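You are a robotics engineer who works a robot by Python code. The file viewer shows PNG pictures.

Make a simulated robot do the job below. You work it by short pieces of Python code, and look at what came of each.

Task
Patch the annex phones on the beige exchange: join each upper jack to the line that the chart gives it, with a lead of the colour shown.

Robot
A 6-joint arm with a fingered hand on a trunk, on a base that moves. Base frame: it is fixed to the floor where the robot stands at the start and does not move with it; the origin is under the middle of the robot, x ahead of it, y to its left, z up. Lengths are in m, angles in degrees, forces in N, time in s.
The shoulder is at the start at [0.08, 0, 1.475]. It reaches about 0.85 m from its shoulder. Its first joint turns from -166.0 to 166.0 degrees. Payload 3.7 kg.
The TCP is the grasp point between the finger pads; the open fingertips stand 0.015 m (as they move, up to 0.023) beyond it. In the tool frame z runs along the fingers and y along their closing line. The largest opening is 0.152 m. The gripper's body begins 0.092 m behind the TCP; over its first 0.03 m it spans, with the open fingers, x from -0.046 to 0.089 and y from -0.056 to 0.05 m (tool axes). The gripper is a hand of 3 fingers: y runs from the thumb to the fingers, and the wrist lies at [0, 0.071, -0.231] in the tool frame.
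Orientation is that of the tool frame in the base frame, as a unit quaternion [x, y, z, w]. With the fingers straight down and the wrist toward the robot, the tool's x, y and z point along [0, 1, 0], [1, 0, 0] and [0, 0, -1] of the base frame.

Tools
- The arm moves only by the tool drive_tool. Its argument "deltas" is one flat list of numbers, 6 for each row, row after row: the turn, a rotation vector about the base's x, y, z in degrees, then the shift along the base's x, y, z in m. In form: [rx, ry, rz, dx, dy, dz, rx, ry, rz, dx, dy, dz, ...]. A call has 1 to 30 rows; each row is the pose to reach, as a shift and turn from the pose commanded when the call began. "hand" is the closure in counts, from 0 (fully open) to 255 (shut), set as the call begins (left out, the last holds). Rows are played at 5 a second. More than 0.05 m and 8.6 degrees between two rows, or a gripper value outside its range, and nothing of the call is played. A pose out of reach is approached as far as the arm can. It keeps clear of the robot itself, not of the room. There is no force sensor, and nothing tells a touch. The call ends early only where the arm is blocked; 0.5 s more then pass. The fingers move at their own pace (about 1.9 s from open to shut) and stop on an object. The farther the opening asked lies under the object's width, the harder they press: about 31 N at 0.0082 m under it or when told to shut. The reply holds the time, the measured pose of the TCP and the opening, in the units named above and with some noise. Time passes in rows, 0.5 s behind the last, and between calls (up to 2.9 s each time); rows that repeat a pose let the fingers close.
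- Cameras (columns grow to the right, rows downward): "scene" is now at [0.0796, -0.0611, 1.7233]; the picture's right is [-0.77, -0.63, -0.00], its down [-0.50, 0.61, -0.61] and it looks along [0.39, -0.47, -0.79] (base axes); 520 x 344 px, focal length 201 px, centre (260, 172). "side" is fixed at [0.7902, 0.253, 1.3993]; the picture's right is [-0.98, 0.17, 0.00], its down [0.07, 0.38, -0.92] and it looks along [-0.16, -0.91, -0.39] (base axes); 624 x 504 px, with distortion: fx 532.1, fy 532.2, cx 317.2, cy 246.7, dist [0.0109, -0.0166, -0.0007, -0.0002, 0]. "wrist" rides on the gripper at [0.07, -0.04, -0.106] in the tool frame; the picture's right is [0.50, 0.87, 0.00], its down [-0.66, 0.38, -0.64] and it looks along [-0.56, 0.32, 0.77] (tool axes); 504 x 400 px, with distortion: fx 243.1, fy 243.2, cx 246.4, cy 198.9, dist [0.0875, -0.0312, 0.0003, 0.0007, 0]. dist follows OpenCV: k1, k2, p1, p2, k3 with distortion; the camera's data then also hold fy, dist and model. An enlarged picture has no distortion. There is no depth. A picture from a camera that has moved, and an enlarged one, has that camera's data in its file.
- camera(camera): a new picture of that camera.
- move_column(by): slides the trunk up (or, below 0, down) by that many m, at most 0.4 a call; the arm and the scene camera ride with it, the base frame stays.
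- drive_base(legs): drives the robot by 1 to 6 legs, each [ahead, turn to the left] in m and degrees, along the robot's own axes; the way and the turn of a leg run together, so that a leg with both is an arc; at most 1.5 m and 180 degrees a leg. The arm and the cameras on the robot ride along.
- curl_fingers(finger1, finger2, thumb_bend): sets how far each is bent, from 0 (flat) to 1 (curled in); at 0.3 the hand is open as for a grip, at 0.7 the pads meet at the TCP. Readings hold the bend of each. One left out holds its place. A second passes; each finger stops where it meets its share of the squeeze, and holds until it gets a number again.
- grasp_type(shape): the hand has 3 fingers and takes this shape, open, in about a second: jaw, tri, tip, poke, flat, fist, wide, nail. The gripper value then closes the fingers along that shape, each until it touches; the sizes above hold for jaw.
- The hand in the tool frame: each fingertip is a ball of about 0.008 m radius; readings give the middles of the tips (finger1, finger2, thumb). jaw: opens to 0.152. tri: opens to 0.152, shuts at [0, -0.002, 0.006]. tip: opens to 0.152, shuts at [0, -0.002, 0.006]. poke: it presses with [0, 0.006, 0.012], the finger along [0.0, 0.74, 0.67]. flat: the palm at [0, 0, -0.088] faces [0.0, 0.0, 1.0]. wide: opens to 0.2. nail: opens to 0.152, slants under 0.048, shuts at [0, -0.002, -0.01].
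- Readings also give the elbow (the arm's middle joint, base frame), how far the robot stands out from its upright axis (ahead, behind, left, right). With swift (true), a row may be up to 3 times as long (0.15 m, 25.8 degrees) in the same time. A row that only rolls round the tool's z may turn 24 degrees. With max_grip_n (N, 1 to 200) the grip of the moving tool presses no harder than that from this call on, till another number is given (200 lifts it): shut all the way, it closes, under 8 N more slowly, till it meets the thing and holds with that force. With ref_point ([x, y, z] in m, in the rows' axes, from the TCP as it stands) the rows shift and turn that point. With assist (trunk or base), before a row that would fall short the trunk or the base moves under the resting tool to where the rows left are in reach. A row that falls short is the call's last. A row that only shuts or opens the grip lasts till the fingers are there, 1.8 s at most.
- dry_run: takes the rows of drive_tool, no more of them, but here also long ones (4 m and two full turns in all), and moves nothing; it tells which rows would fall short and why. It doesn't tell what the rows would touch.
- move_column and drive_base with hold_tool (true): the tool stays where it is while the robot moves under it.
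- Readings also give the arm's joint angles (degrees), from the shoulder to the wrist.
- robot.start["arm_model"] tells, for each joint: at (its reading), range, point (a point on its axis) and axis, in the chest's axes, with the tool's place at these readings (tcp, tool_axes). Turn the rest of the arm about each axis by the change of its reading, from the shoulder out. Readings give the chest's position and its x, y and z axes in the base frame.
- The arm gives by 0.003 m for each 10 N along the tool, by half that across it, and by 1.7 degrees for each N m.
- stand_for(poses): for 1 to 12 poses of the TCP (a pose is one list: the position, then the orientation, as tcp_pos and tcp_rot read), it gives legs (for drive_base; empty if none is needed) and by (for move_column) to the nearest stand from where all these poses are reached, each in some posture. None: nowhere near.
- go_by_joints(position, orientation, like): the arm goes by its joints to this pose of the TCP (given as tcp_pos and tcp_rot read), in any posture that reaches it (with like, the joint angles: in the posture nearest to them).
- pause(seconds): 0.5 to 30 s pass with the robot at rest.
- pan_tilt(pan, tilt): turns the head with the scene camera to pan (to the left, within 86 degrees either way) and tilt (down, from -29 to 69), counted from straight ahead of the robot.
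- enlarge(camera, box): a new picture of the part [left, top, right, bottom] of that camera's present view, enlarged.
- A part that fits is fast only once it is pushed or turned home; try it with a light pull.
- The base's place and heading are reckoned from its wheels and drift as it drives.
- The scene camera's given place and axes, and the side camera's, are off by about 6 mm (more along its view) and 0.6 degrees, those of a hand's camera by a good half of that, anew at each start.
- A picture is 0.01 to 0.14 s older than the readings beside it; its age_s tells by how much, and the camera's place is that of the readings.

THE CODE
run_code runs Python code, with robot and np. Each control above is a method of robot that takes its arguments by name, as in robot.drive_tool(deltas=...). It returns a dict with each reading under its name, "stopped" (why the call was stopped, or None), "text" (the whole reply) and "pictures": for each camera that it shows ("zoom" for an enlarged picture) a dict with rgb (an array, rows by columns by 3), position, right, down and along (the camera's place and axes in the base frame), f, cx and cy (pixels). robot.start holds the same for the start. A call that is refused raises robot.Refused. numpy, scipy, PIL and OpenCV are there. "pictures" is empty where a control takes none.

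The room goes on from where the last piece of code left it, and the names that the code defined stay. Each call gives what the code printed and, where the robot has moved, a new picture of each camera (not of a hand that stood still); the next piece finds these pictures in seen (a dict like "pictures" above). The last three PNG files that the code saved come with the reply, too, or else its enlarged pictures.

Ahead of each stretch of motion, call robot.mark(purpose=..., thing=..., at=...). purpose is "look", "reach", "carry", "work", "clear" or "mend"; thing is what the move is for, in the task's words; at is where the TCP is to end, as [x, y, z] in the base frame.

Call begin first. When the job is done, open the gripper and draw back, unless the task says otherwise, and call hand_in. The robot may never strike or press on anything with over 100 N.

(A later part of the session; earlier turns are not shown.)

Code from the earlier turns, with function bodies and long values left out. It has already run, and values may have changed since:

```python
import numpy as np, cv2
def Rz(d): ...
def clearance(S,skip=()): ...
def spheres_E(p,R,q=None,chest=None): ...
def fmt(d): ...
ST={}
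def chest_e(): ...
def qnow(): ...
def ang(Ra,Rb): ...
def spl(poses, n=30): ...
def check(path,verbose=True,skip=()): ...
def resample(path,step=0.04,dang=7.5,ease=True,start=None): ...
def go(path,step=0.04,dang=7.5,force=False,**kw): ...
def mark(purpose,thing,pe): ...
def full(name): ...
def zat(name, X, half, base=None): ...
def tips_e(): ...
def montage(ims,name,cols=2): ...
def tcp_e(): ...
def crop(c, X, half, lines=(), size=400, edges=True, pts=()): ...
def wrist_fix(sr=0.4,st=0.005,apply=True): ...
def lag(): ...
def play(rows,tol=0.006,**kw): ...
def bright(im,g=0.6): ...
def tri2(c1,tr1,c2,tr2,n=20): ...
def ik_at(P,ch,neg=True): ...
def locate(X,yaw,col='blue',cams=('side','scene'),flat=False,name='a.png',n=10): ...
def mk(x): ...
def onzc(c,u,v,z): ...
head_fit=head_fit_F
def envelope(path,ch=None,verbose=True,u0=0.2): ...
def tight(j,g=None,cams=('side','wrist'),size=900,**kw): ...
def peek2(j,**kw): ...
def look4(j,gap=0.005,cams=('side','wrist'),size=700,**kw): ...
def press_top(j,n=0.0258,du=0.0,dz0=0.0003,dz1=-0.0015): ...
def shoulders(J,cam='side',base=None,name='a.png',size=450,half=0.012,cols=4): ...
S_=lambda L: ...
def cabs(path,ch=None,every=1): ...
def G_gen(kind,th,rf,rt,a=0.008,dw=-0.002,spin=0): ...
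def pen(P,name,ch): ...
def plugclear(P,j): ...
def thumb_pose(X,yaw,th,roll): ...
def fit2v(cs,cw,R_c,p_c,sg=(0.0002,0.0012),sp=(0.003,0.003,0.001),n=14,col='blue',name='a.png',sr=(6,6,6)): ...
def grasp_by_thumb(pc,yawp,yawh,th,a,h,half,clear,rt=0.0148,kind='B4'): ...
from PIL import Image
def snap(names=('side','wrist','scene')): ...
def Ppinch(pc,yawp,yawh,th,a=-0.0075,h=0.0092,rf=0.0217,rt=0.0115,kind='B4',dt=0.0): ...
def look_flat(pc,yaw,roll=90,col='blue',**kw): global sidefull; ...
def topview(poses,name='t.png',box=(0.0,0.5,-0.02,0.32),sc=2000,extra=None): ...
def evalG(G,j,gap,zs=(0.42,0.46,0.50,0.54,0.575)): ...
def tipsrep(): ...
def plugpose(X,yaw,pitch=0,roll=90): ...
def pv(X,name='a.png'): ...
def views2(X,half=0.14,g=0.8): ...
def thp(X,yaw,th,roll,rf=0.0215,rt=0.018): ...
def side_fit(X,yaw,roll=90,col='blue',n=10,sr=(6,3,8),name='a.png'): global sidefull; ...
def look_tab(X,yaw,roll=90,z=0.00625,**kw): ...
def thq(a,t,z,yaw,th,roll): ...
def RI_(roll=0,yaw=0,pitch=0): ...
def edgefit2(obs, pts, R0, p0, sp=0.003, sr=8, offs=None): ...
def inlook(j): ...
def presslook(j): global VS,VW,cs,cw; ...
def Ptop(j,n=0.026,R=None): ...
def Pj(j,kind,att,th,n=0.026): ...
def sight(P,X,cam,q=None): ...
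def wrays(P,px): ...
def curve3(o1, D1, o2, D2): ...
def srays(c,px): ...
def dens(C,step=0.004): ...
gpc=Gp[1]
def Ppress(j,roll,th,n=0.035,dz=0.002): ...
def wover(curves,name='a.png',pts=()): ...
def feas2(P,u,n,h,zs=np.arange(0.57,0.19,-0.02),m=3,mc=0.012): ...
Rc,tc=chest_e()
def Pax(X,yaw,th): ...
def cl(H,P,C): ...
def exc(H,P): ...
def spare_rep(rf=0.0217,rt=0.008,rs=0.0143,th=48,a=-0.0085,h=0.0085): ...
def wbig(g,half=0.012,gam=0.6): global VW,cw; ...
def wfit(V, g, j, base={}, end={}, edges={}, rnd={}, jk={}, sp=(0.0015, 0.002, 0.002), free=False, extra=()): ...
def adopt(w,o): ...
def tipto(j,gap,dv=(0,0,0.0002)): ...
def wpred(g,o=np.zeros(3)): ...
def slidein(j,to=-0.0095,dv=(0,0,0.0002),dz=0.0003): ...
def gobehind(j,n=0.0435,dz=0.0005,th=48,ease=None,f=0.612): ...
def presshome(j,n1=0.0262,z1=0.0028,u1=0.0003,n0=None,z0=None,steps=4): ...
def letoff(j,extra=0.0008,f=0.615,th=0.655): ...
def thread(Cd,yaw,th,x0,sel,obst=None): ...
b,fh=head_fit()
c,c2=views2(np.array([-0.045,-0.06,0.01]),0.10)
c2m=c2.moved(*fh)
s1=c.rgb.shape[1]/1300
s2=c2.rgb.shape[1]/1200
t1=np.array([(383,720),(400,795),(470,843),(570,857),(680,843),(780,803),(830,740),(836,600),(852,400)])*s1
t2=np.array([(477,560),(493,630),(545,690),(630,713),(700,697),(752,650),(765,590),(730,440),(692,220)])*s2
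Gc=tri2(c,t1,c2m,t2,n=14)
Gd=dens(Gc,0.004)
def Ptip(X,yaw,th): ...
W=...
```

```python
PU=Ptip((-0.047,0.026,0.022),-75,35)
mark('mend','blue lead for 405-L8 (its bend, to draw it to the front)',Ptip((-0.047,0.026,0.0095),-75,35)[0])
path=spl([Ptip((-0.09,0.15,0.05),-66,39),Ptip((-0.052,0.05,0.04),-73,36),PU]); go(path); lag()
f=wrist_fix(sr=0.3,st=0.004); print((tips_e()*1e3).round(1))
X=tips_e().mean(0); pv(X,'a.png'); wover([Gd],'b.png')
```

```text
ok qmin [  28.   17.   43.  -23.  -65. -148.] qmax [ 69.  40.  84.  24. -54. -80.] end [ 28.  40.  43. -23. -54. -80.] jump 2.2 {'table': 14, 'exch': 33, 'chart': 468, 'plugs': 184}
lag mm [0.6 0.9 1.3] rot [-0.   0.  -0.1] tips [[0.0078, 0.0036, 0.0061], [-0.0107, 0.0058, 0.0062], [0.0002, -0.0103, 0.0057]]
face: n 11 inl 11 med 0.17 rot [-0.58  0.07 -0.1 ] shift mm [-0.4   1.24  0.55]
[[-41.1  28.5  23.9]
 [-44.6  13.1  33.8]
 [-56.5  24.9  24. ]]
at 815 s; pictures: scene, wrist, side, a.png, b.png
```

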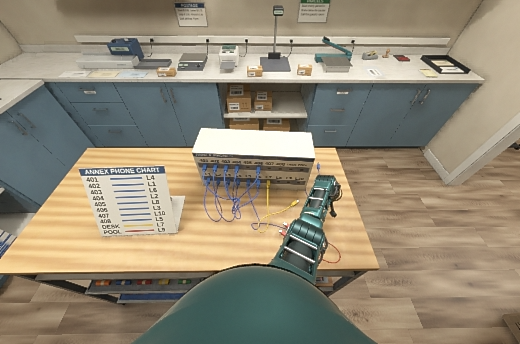

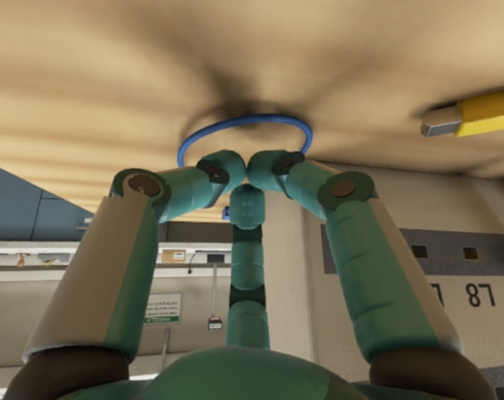

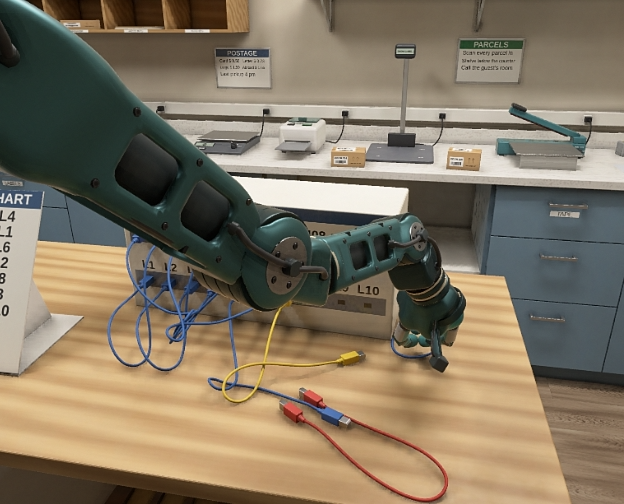

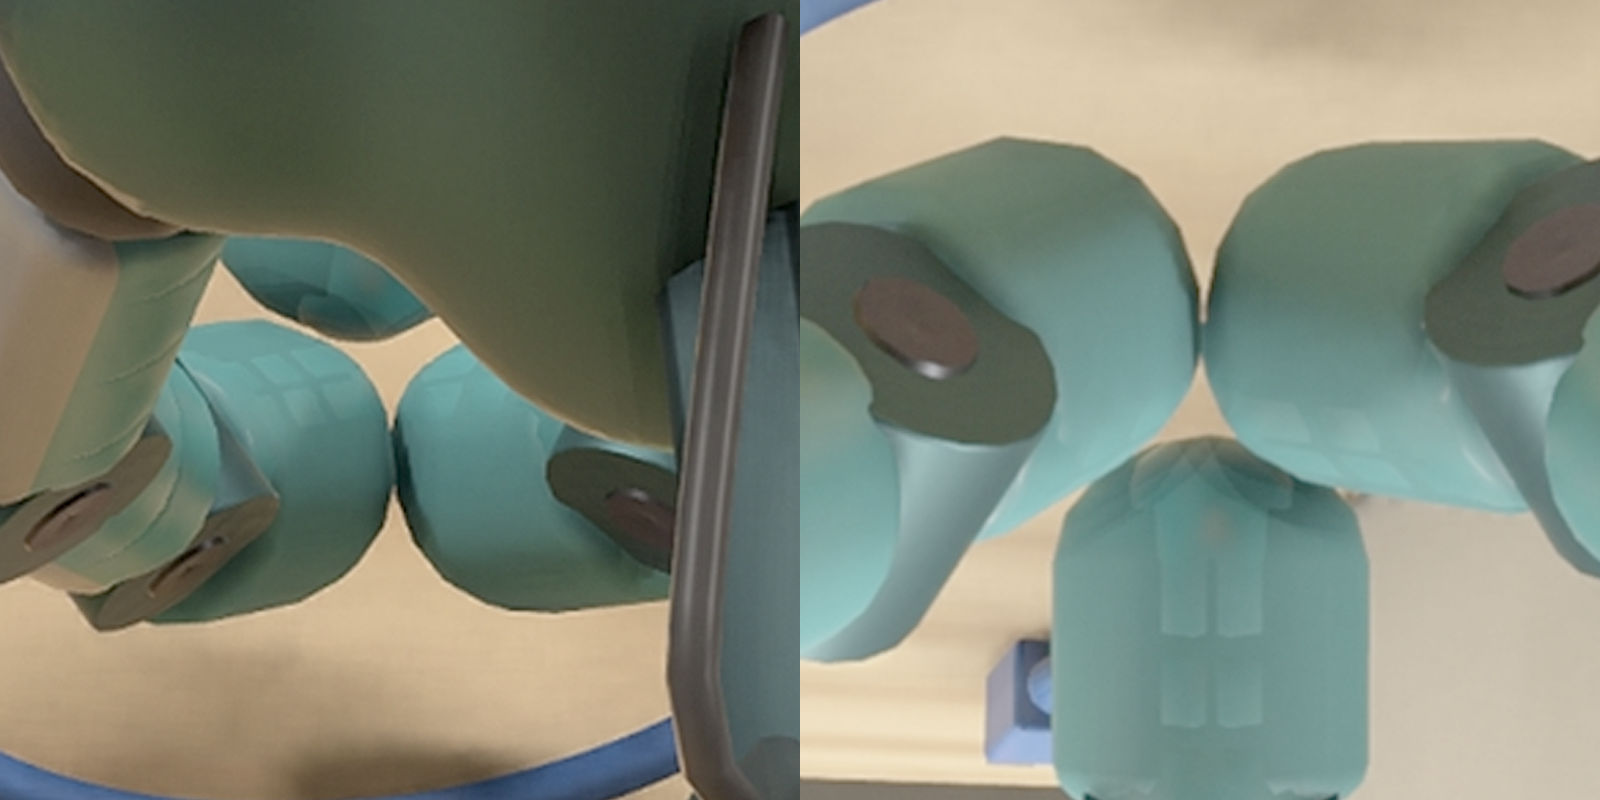

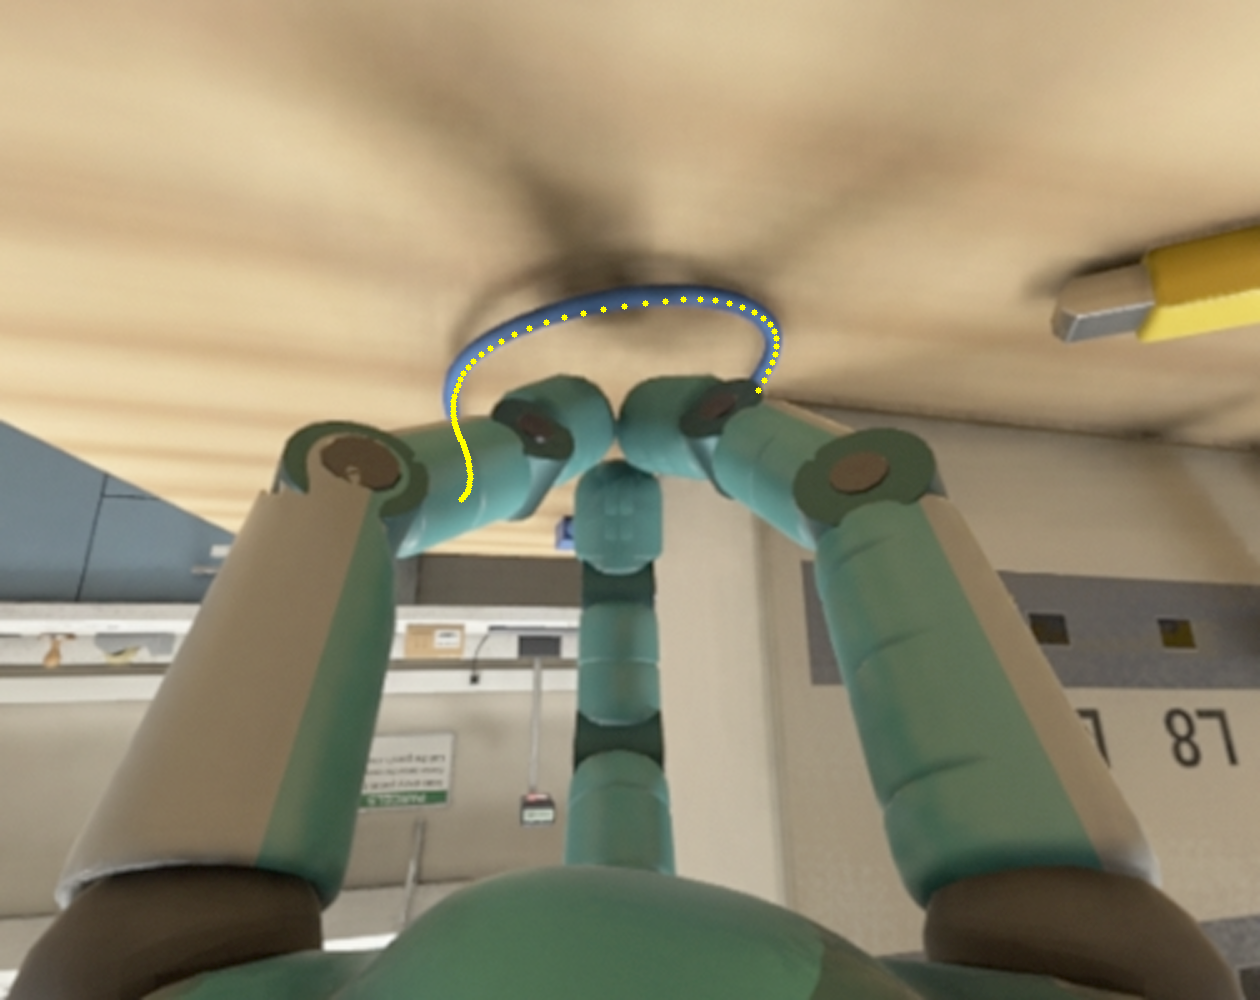

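```python
p,R=tcp_e()
def Pt(X,dyaw,R0=R): Rr=Rz(dyaw)@R0; return (np.array(X,float)-Rr@gpc,Rr)
play([Pt((-0.047,0.026,0.015),0),Pt((-0.047,0.028,0.0097),0)]); lag()
mark('carry','blue lead for 405-L8 (draw it to the front)',Pt((-0.168,0.285,0.0097),14)[0])
go(spl([Pt((-0.05,0.06,0.0097),1),Pt((-0.066,0.115,0.0097),4)]),step=0.02); lag(); wover([],'a.png')
```

```text
lag mm [-0.2 -0.1  1.2] rot [ 0.5 -0.1 -0. ] tips [[0.0078, 0.0036, 0.0061], [-0.0107, 0.0058, 0.0062], [0.0002, -0.0103, 0.0057]]
ok qmin [ 28.  23.  41. -24. -59. -98.] qmax [ 36.  39.  69. -13. -51. -79.] end [ 36.  23.  69. -13. -59. -98.] jump 2.4 {'table': 2, 'exch': 34, 'chart': 468, 'plugs': 185}
lag mm [-0.  -0.8  0.7] rot [ 0.6  0.4 -0.1] tips [[0.0078, 0.0036, 0.0061], [-0.0107, 0.0058, 0.0062], [0.0002, -0.0103, 0.0057]]
at 818 s; pictures: scene, wrist, side, a.png
```

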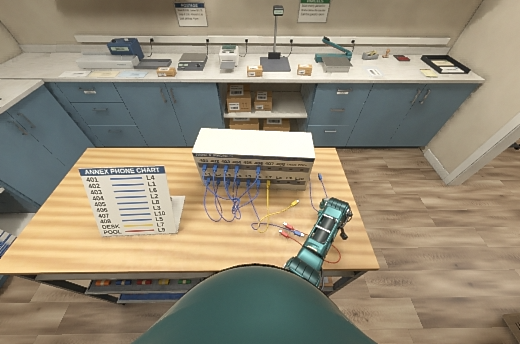

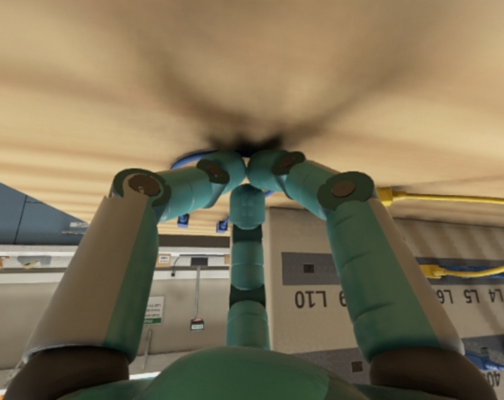

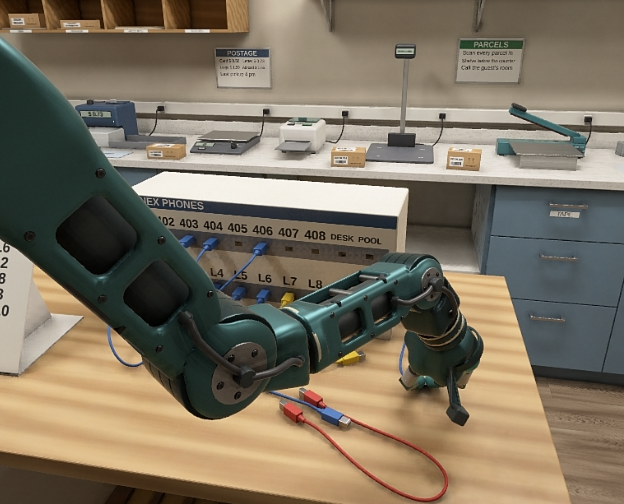

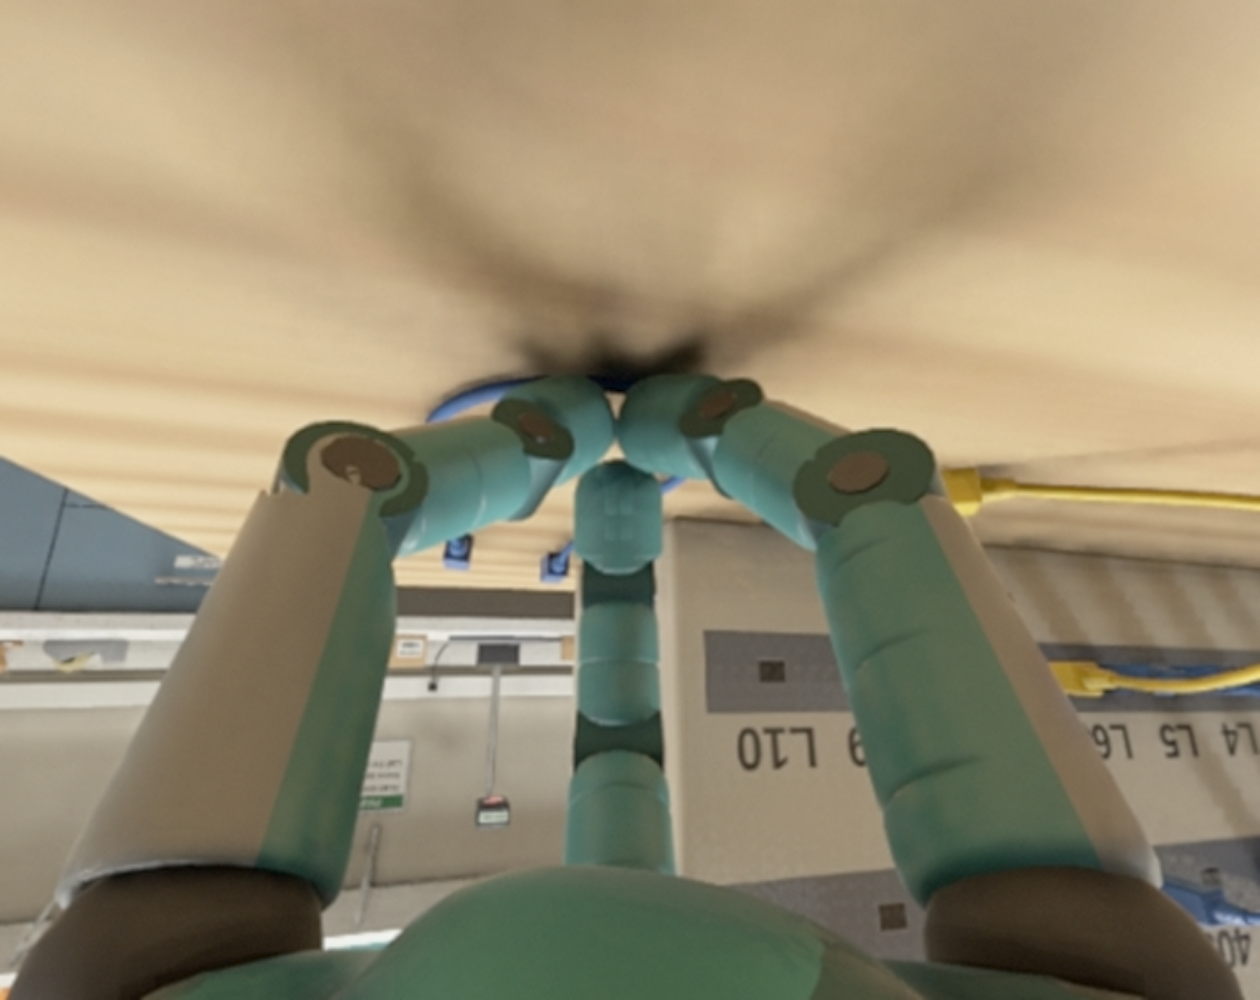

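```python
b,fh=head_fit(); hb=b.moved(*fh); sidefull=full('side')
c,c2=views2(np.array([-0.06,-0.04,0.01]),0.10); c2m=c2.moved(*fh)
zs2=np.arange(0.57,0.19,-0.02)
for X in [(-0.09,-0.10),(-0.09,-0.07),(-0.09,-0.04)]:
    for y in (-95,-85,-75):
        print(X,y,[feas2(Ppinch(np.array(X),y,y,th),tc[0],tc[1],-86.8,zs2) for th in (46,52)])
```

```text
face: n 80 inl 80 med 0.2 rot [-0.07 -0.09  0.15] shift mm [-0.39  5.82  1.41]
(-0.09, -0.1) -95 ['  .  (23)', '21-35(30)']
(-0.09, -0.1) -85 ['21-23(45)', '21-33(48)']
(-0.09, -0.1) -75 ['  .  (57)', '21-27(57)']
(-0.09, -0.07) -95 ['21-39(39)', '21-43(39)']
(-0.09, -0.07) -85 ['21-39(47)', '21-41(48)']
(-0.09, -0.07) -75 ['21-35(57)', '21-39(57)']
(-0.09, -0.04) -95 ['21-47(39)', '25-49(39)']
(-0.09, -0.04) -85 ['21-45(48)', '25-47(49)']
(-0.09, -0.04) -75 ['21-43(58)', '23-45(59)']
at 818 s; pictures: a.png, b.png
```

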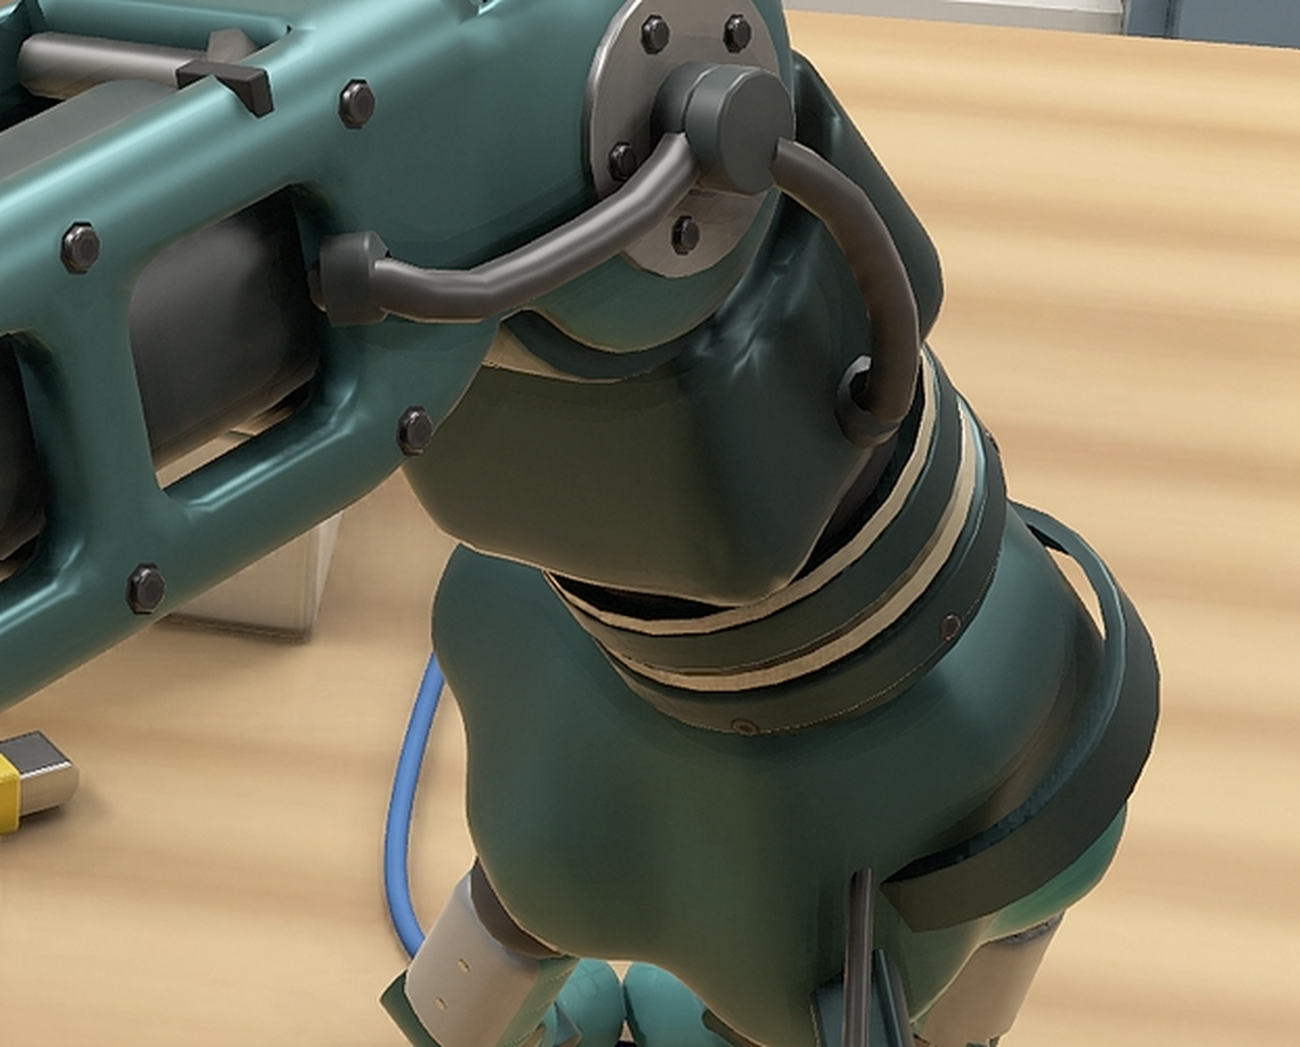

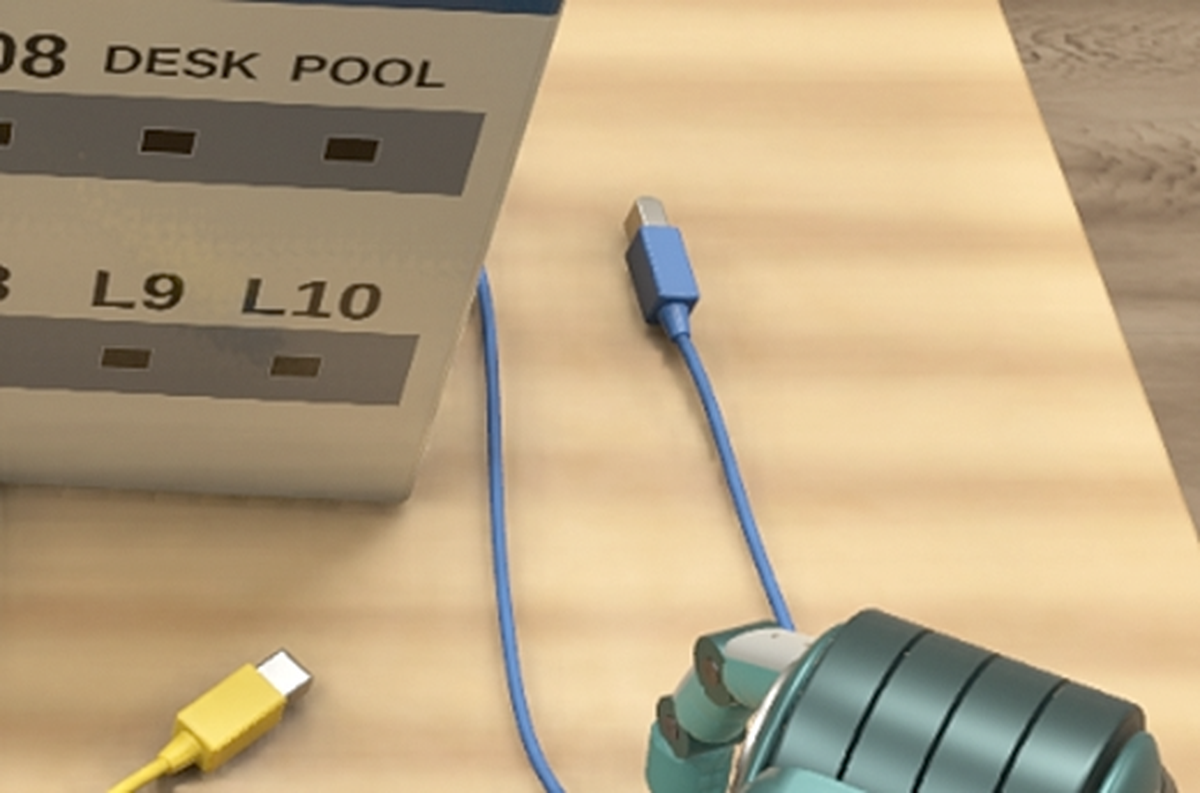

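```python
s2=c2.rgb.shape[1]/1200; X=onzc(c2m,665*s2,268*s2,0.012); G1=locate(np.r_[X[:2],0.007],-85,cams=('scene',),name='b.png')
T=tips_e(); print((T*1e3).round(1)); X=np.r_[T[[0,2]].mean(0)[:2],0.0022]
cw=zat('wrist',X,0.035); cs=zat('side',X,0.035,sidefull); pts=[X+[0,d,0] for d in (-0.01,0,0.01)]
montage([bright(crop(cs,X,0.035,size=900,edges=False,pts=pts),0.6),bright(crop(cw,X,0.035,size=900,edges=False,pts=pts),0.45)],'a.png')
```

```text
score 52.9 med 0.76 [-0.0845 -0.0859  0.0071] yaw -86.1 tilt [-17.8   5.3   0.8] off [[0.2, 0.1, 0.4]]
[[-59.5 117.2   9.8]
 [-61.9 101.6  19.7]
 [-74.7 112.6  10. ]]
at 818 s; pictures: b.png, a.png
```

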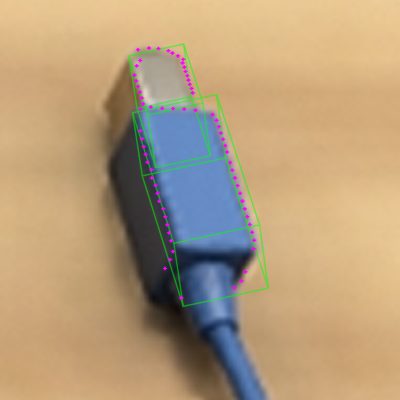

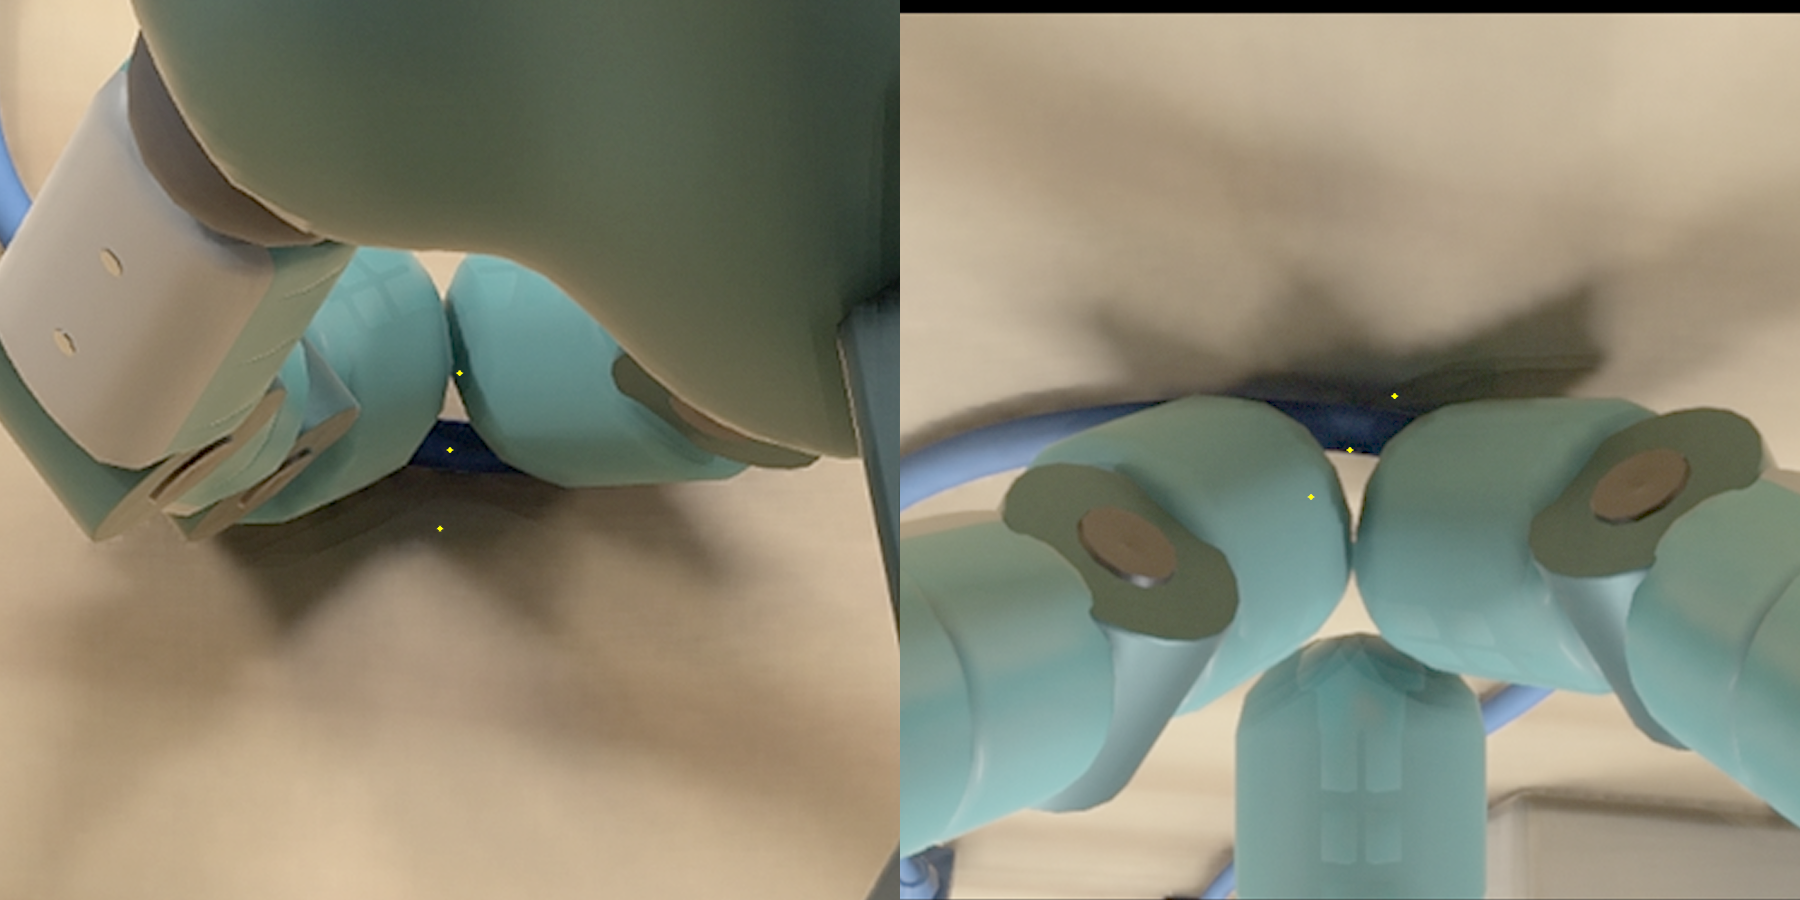

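```python
p,R_=tcp_e(); X=p+R_@gpc; print(X, tips_e(), qnow().round())
c,c2=views2(X+[0.03,-0.05,0],half=0.2)
w=full('wrist'); Image.fromarray(bright(w.rgb,0.7)).resize((1260,1000),Image.LANCZOS).save('c.png')
```

```text
[-0.066   0.115   0.0097] [[-0.0595  0.1172  0.0098]
 [-0.0619  0.1016  0.0197]
 [-0.0747  0.1126  0.01  ]] [ 36.  24.  68. -14. -59. -98.]
at 818 s; pictures: a.png, b.png, c.png
```

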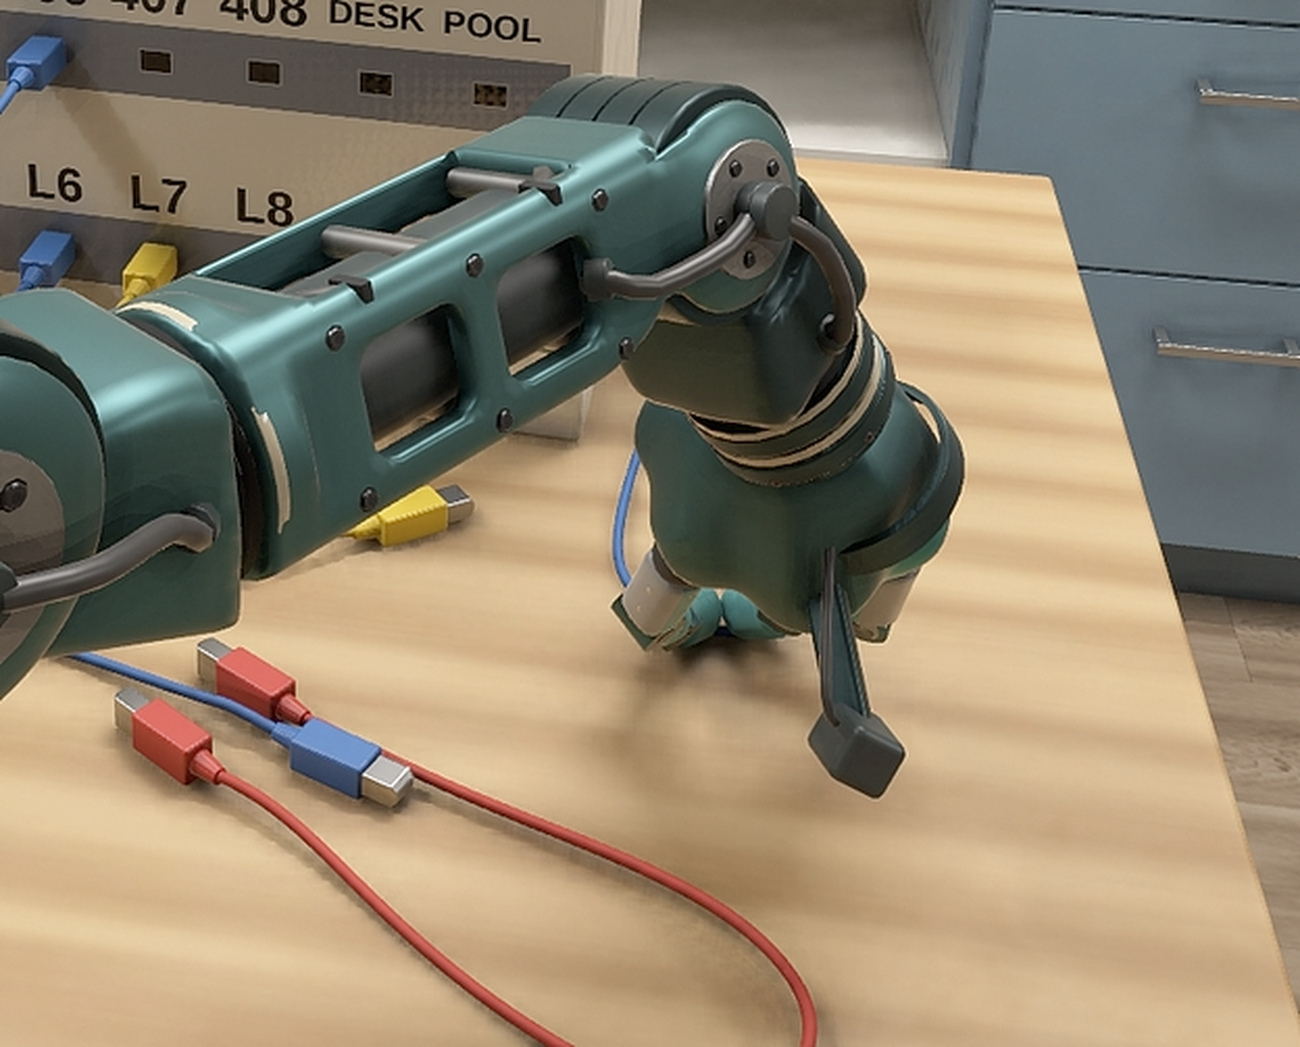

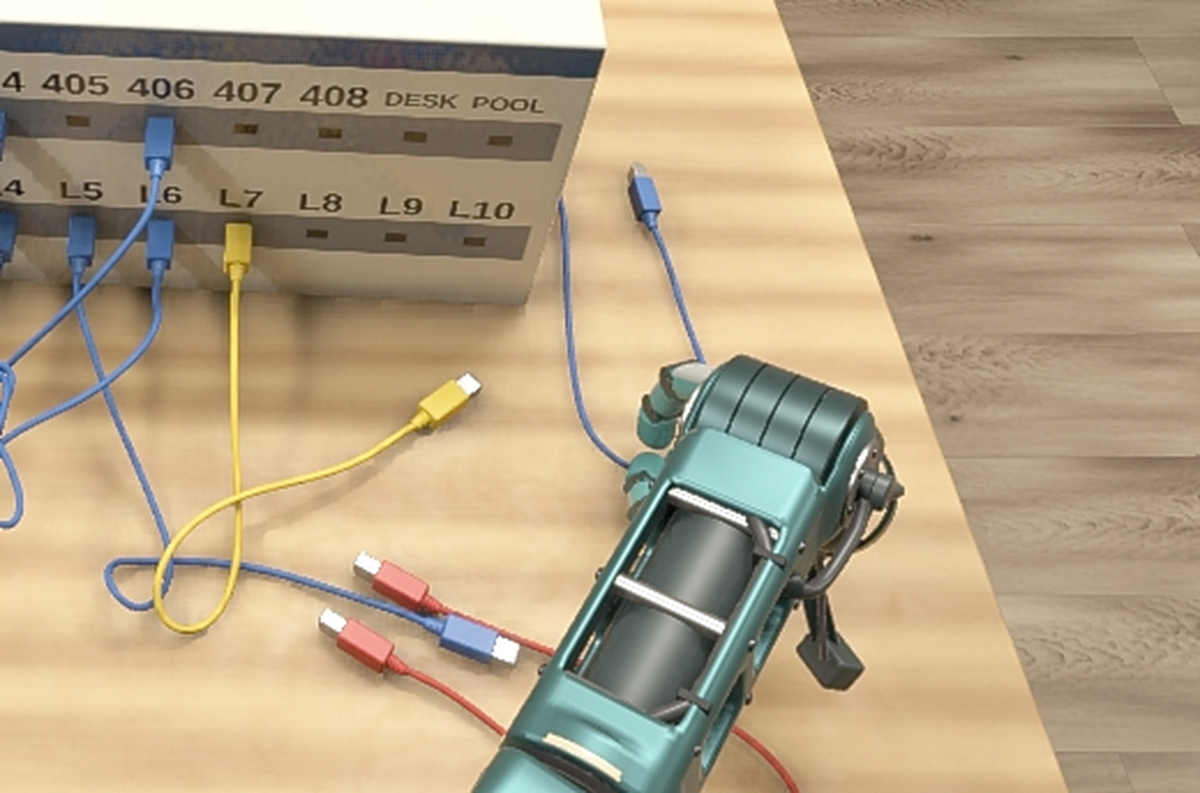

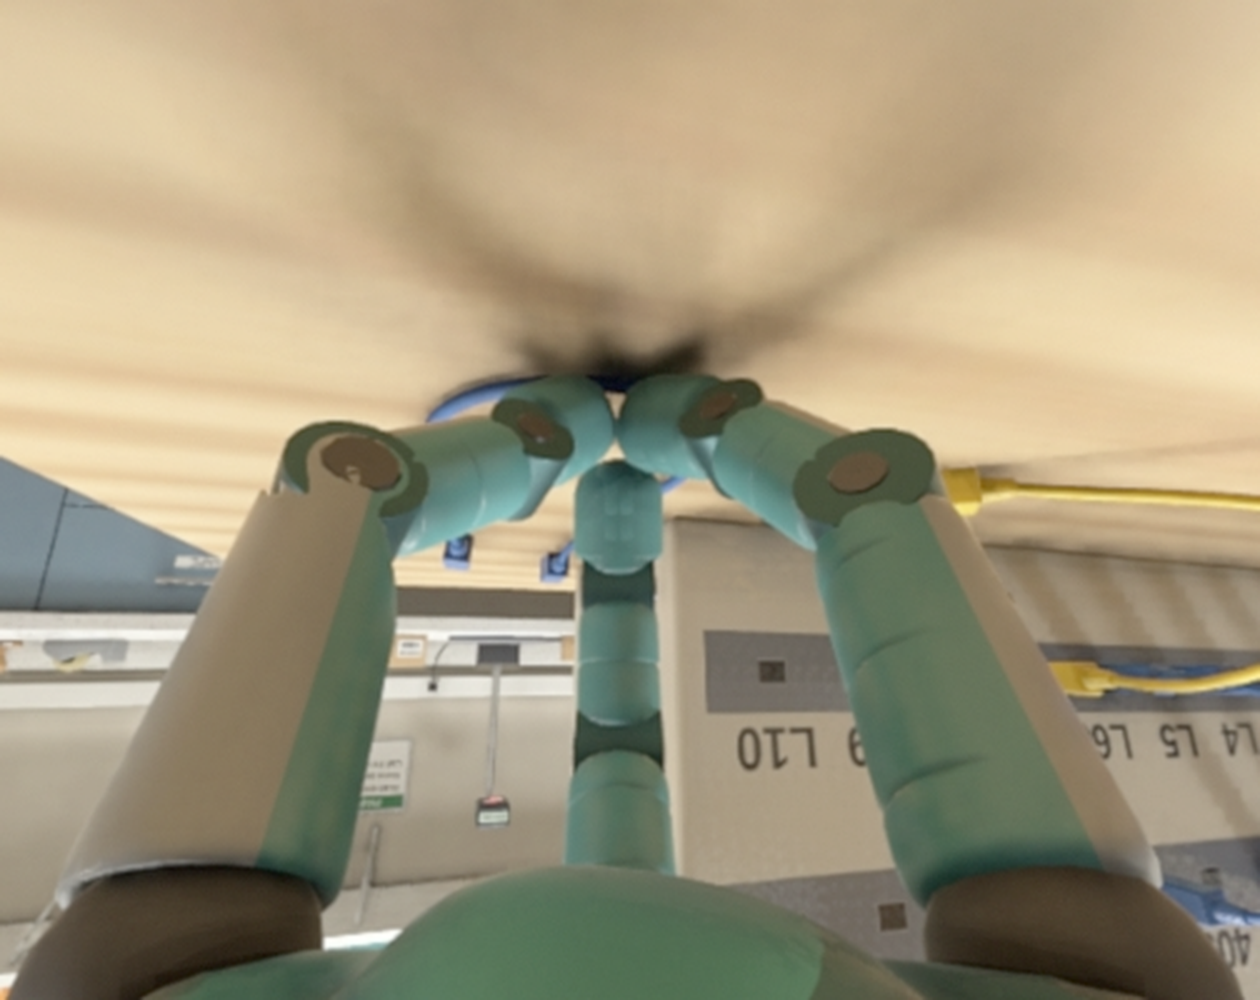

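```python
print(ang(Pt(X,4)[1],tcp_e()[1]))
path=spl([Pt((-0.072,0.125,0.0088),5),Pt((-0.112,0.19,0.0087),11)],n=10)
ok,best=check(path)
mark('carry','blue lead for 405-L8: tow it to the front',path[-1][0])
rows=resample(path,0.012,3); print(len(rows))
play(rows,tol=0.008); lag()
p,R_=tcp_e(); X=p+R_@gpc; print(X, tips_e(), qnow().round())
c,c2=views2(X+[0.03,-0.08,0],half=0.2)
w=full('wrist'); Image.fromarray(bright(w.rgb,0.7)).resize((1260,1000),Image.LANCZOS).save('c.png')
```

```text
1.849039927873422e-15
ok qmin [  37.   19.   70.  -13.  -59. -122.] qmax [ 50.  23.  75.   0. -58. -99.] end [  50.   19.   75.    0.  -59. -122.] jump 1.4 {'table': 1, 'exch': 110, 'chart': 480, 'plugs': 233}
9
lag mm [ 0.6 -0.1  0.3] rot [ 0.4  0.2 -0.2] tips [[0.0078, 0.0036, 0.0061], [-0.0107, 0.0058, 0.0062], [0.0002, -0.0103, 0.0057]]
[-0.112   0.19    0.0087] [[-0.1059  0.193   0.0088]
 [-0.1063  0.1772  0.0187]
 [-0.1203  0.1866  0.009 ]] [  49.   20.   75.   -1.  -59. -121.]
at 820 s; pictures: scene, wrist, side, a.png, b.png, c.png
```

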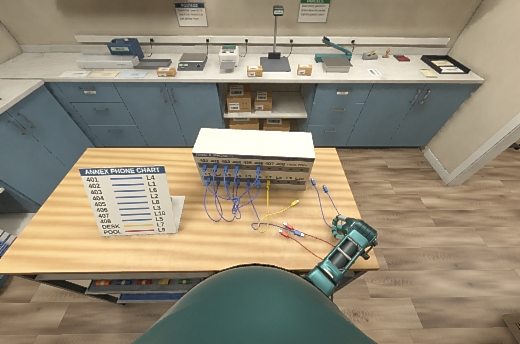

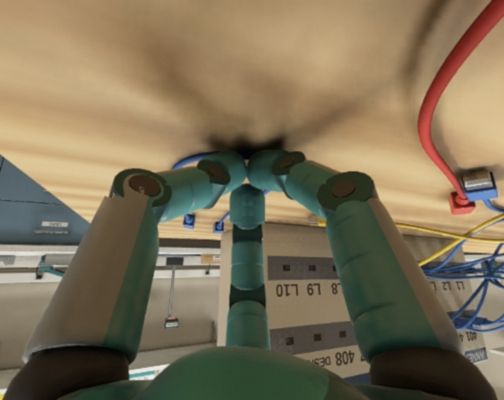

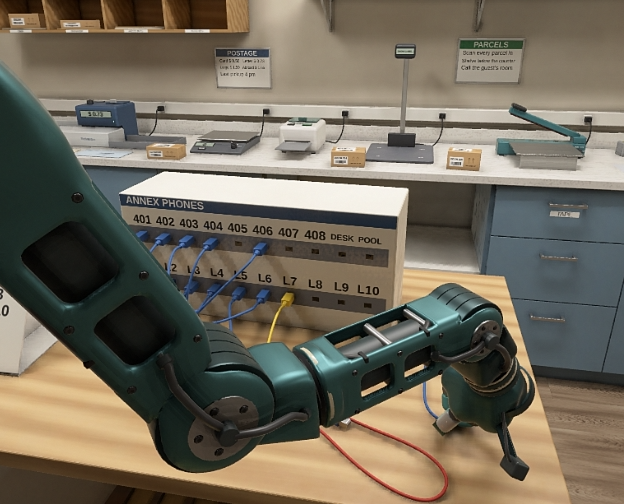

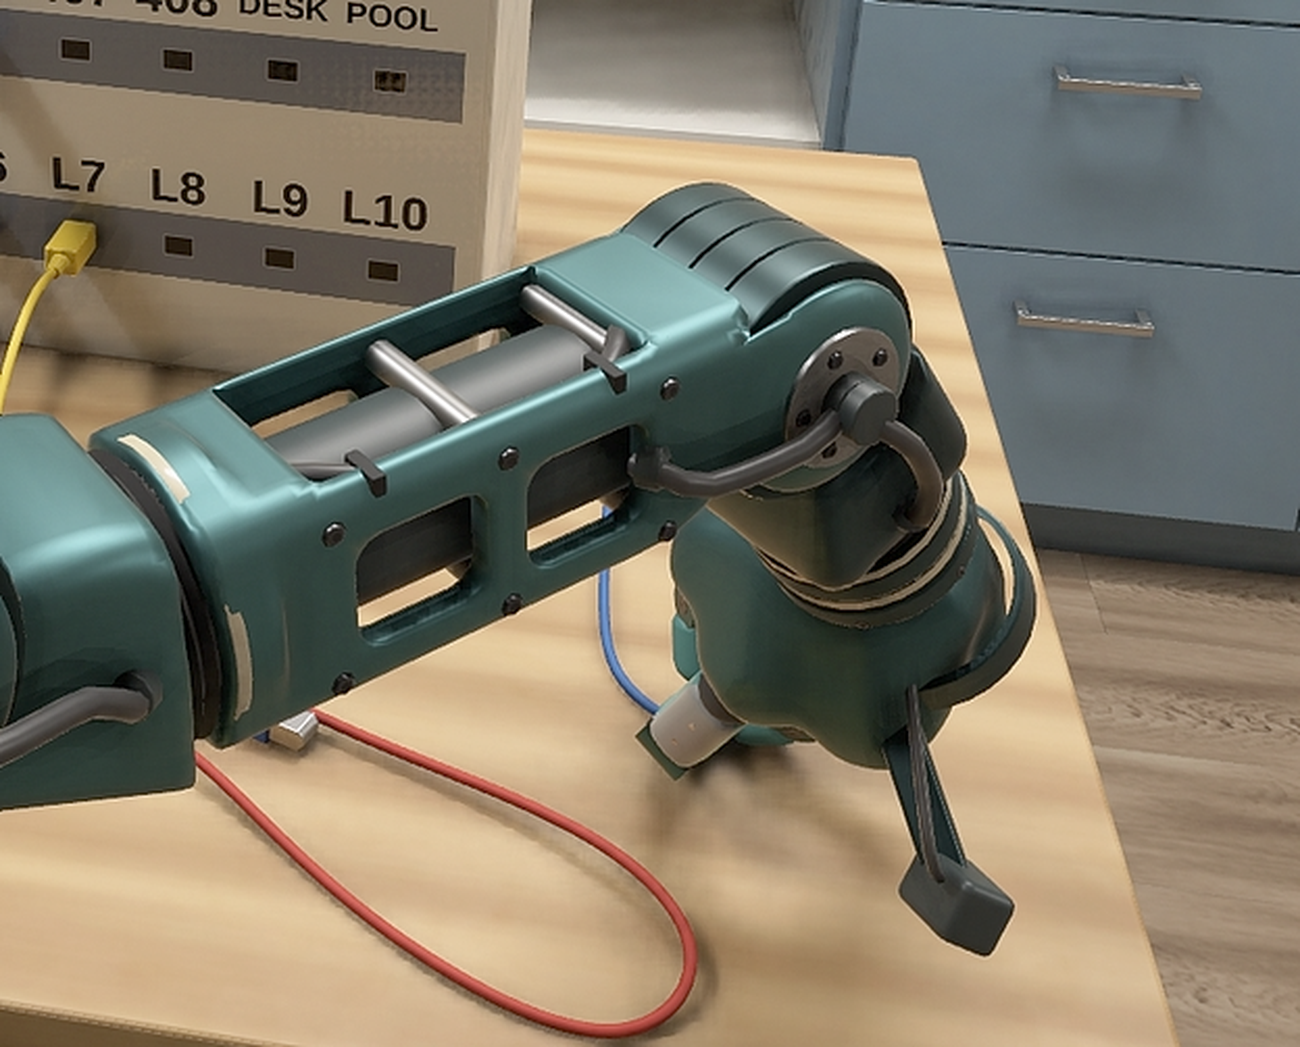

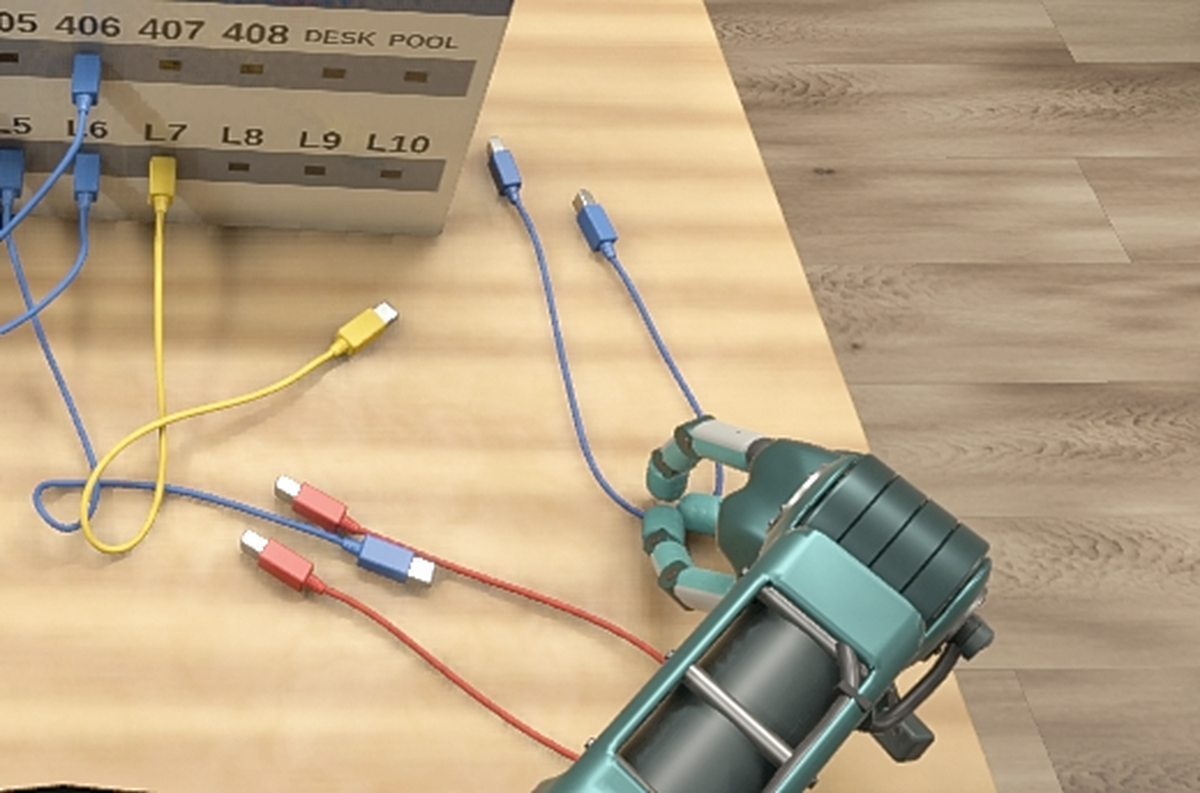

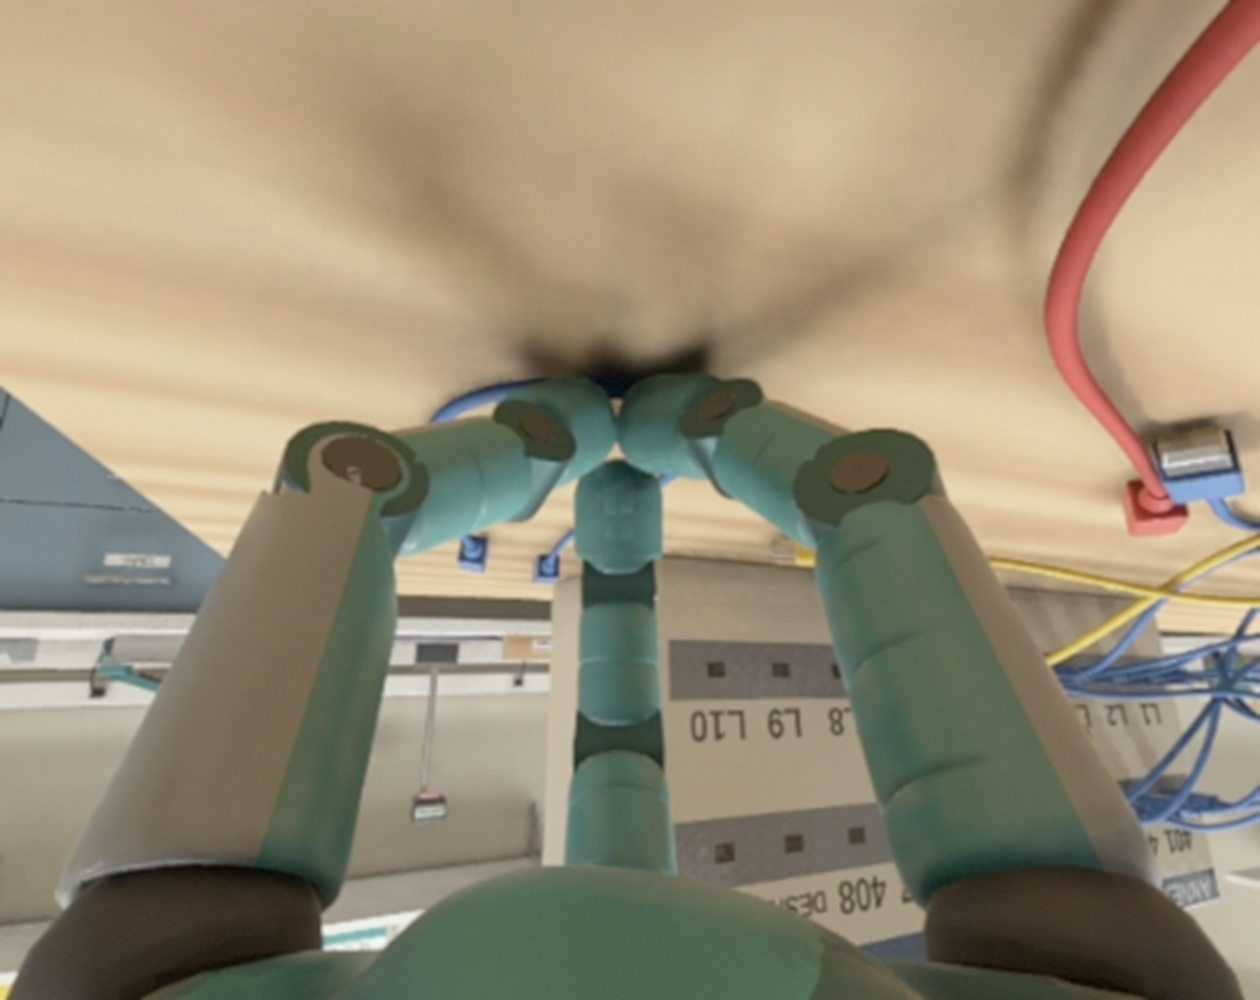

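```python
path=spl([Pt((-0.140,0.237,0.0087),13),Pt((-0.168,0.290,0.0087),14)],n=10)
ok,best=check(path)
mark('carry','blue lead for 405-L8: tow it to the front',path[-1][0])
rows=resample(path,0.012,3); print(len(rows))
if ok:
    play(rows,tol=0.008); lag()
    p,R_=tcp_e(); X=p+R_@gpc; print(X, qnow().round())
    c,c2=views2(X+[0.08,-0.12,0],half=0.22)
```

```text
ok qmin [  50.   18.   75.    1.  -62. -144.] qmax [  66.   19.   77.   13.  -59. -123.] end [  66.   18.   77.   13.  -62. -144.] jump 2.0 {'table': 1, 'exch': 199, 'chart': 507, 'plugs': 304}
11
lag mm [ 1.8  2.1 -0.6] rot [ 0.7  0.2 -0.2] tips [[0.0067, 0.0047, 0.0056], [-0.0107, 0.0058, 0.0062], [0.0002, -0.0103, 0.0057]]
[-0.168   0.29    0.0087] [  66.   18.   78.   12.  -62. -143.]
at 823 s; pictures: scene, wrist, side, a.png, b.png
```

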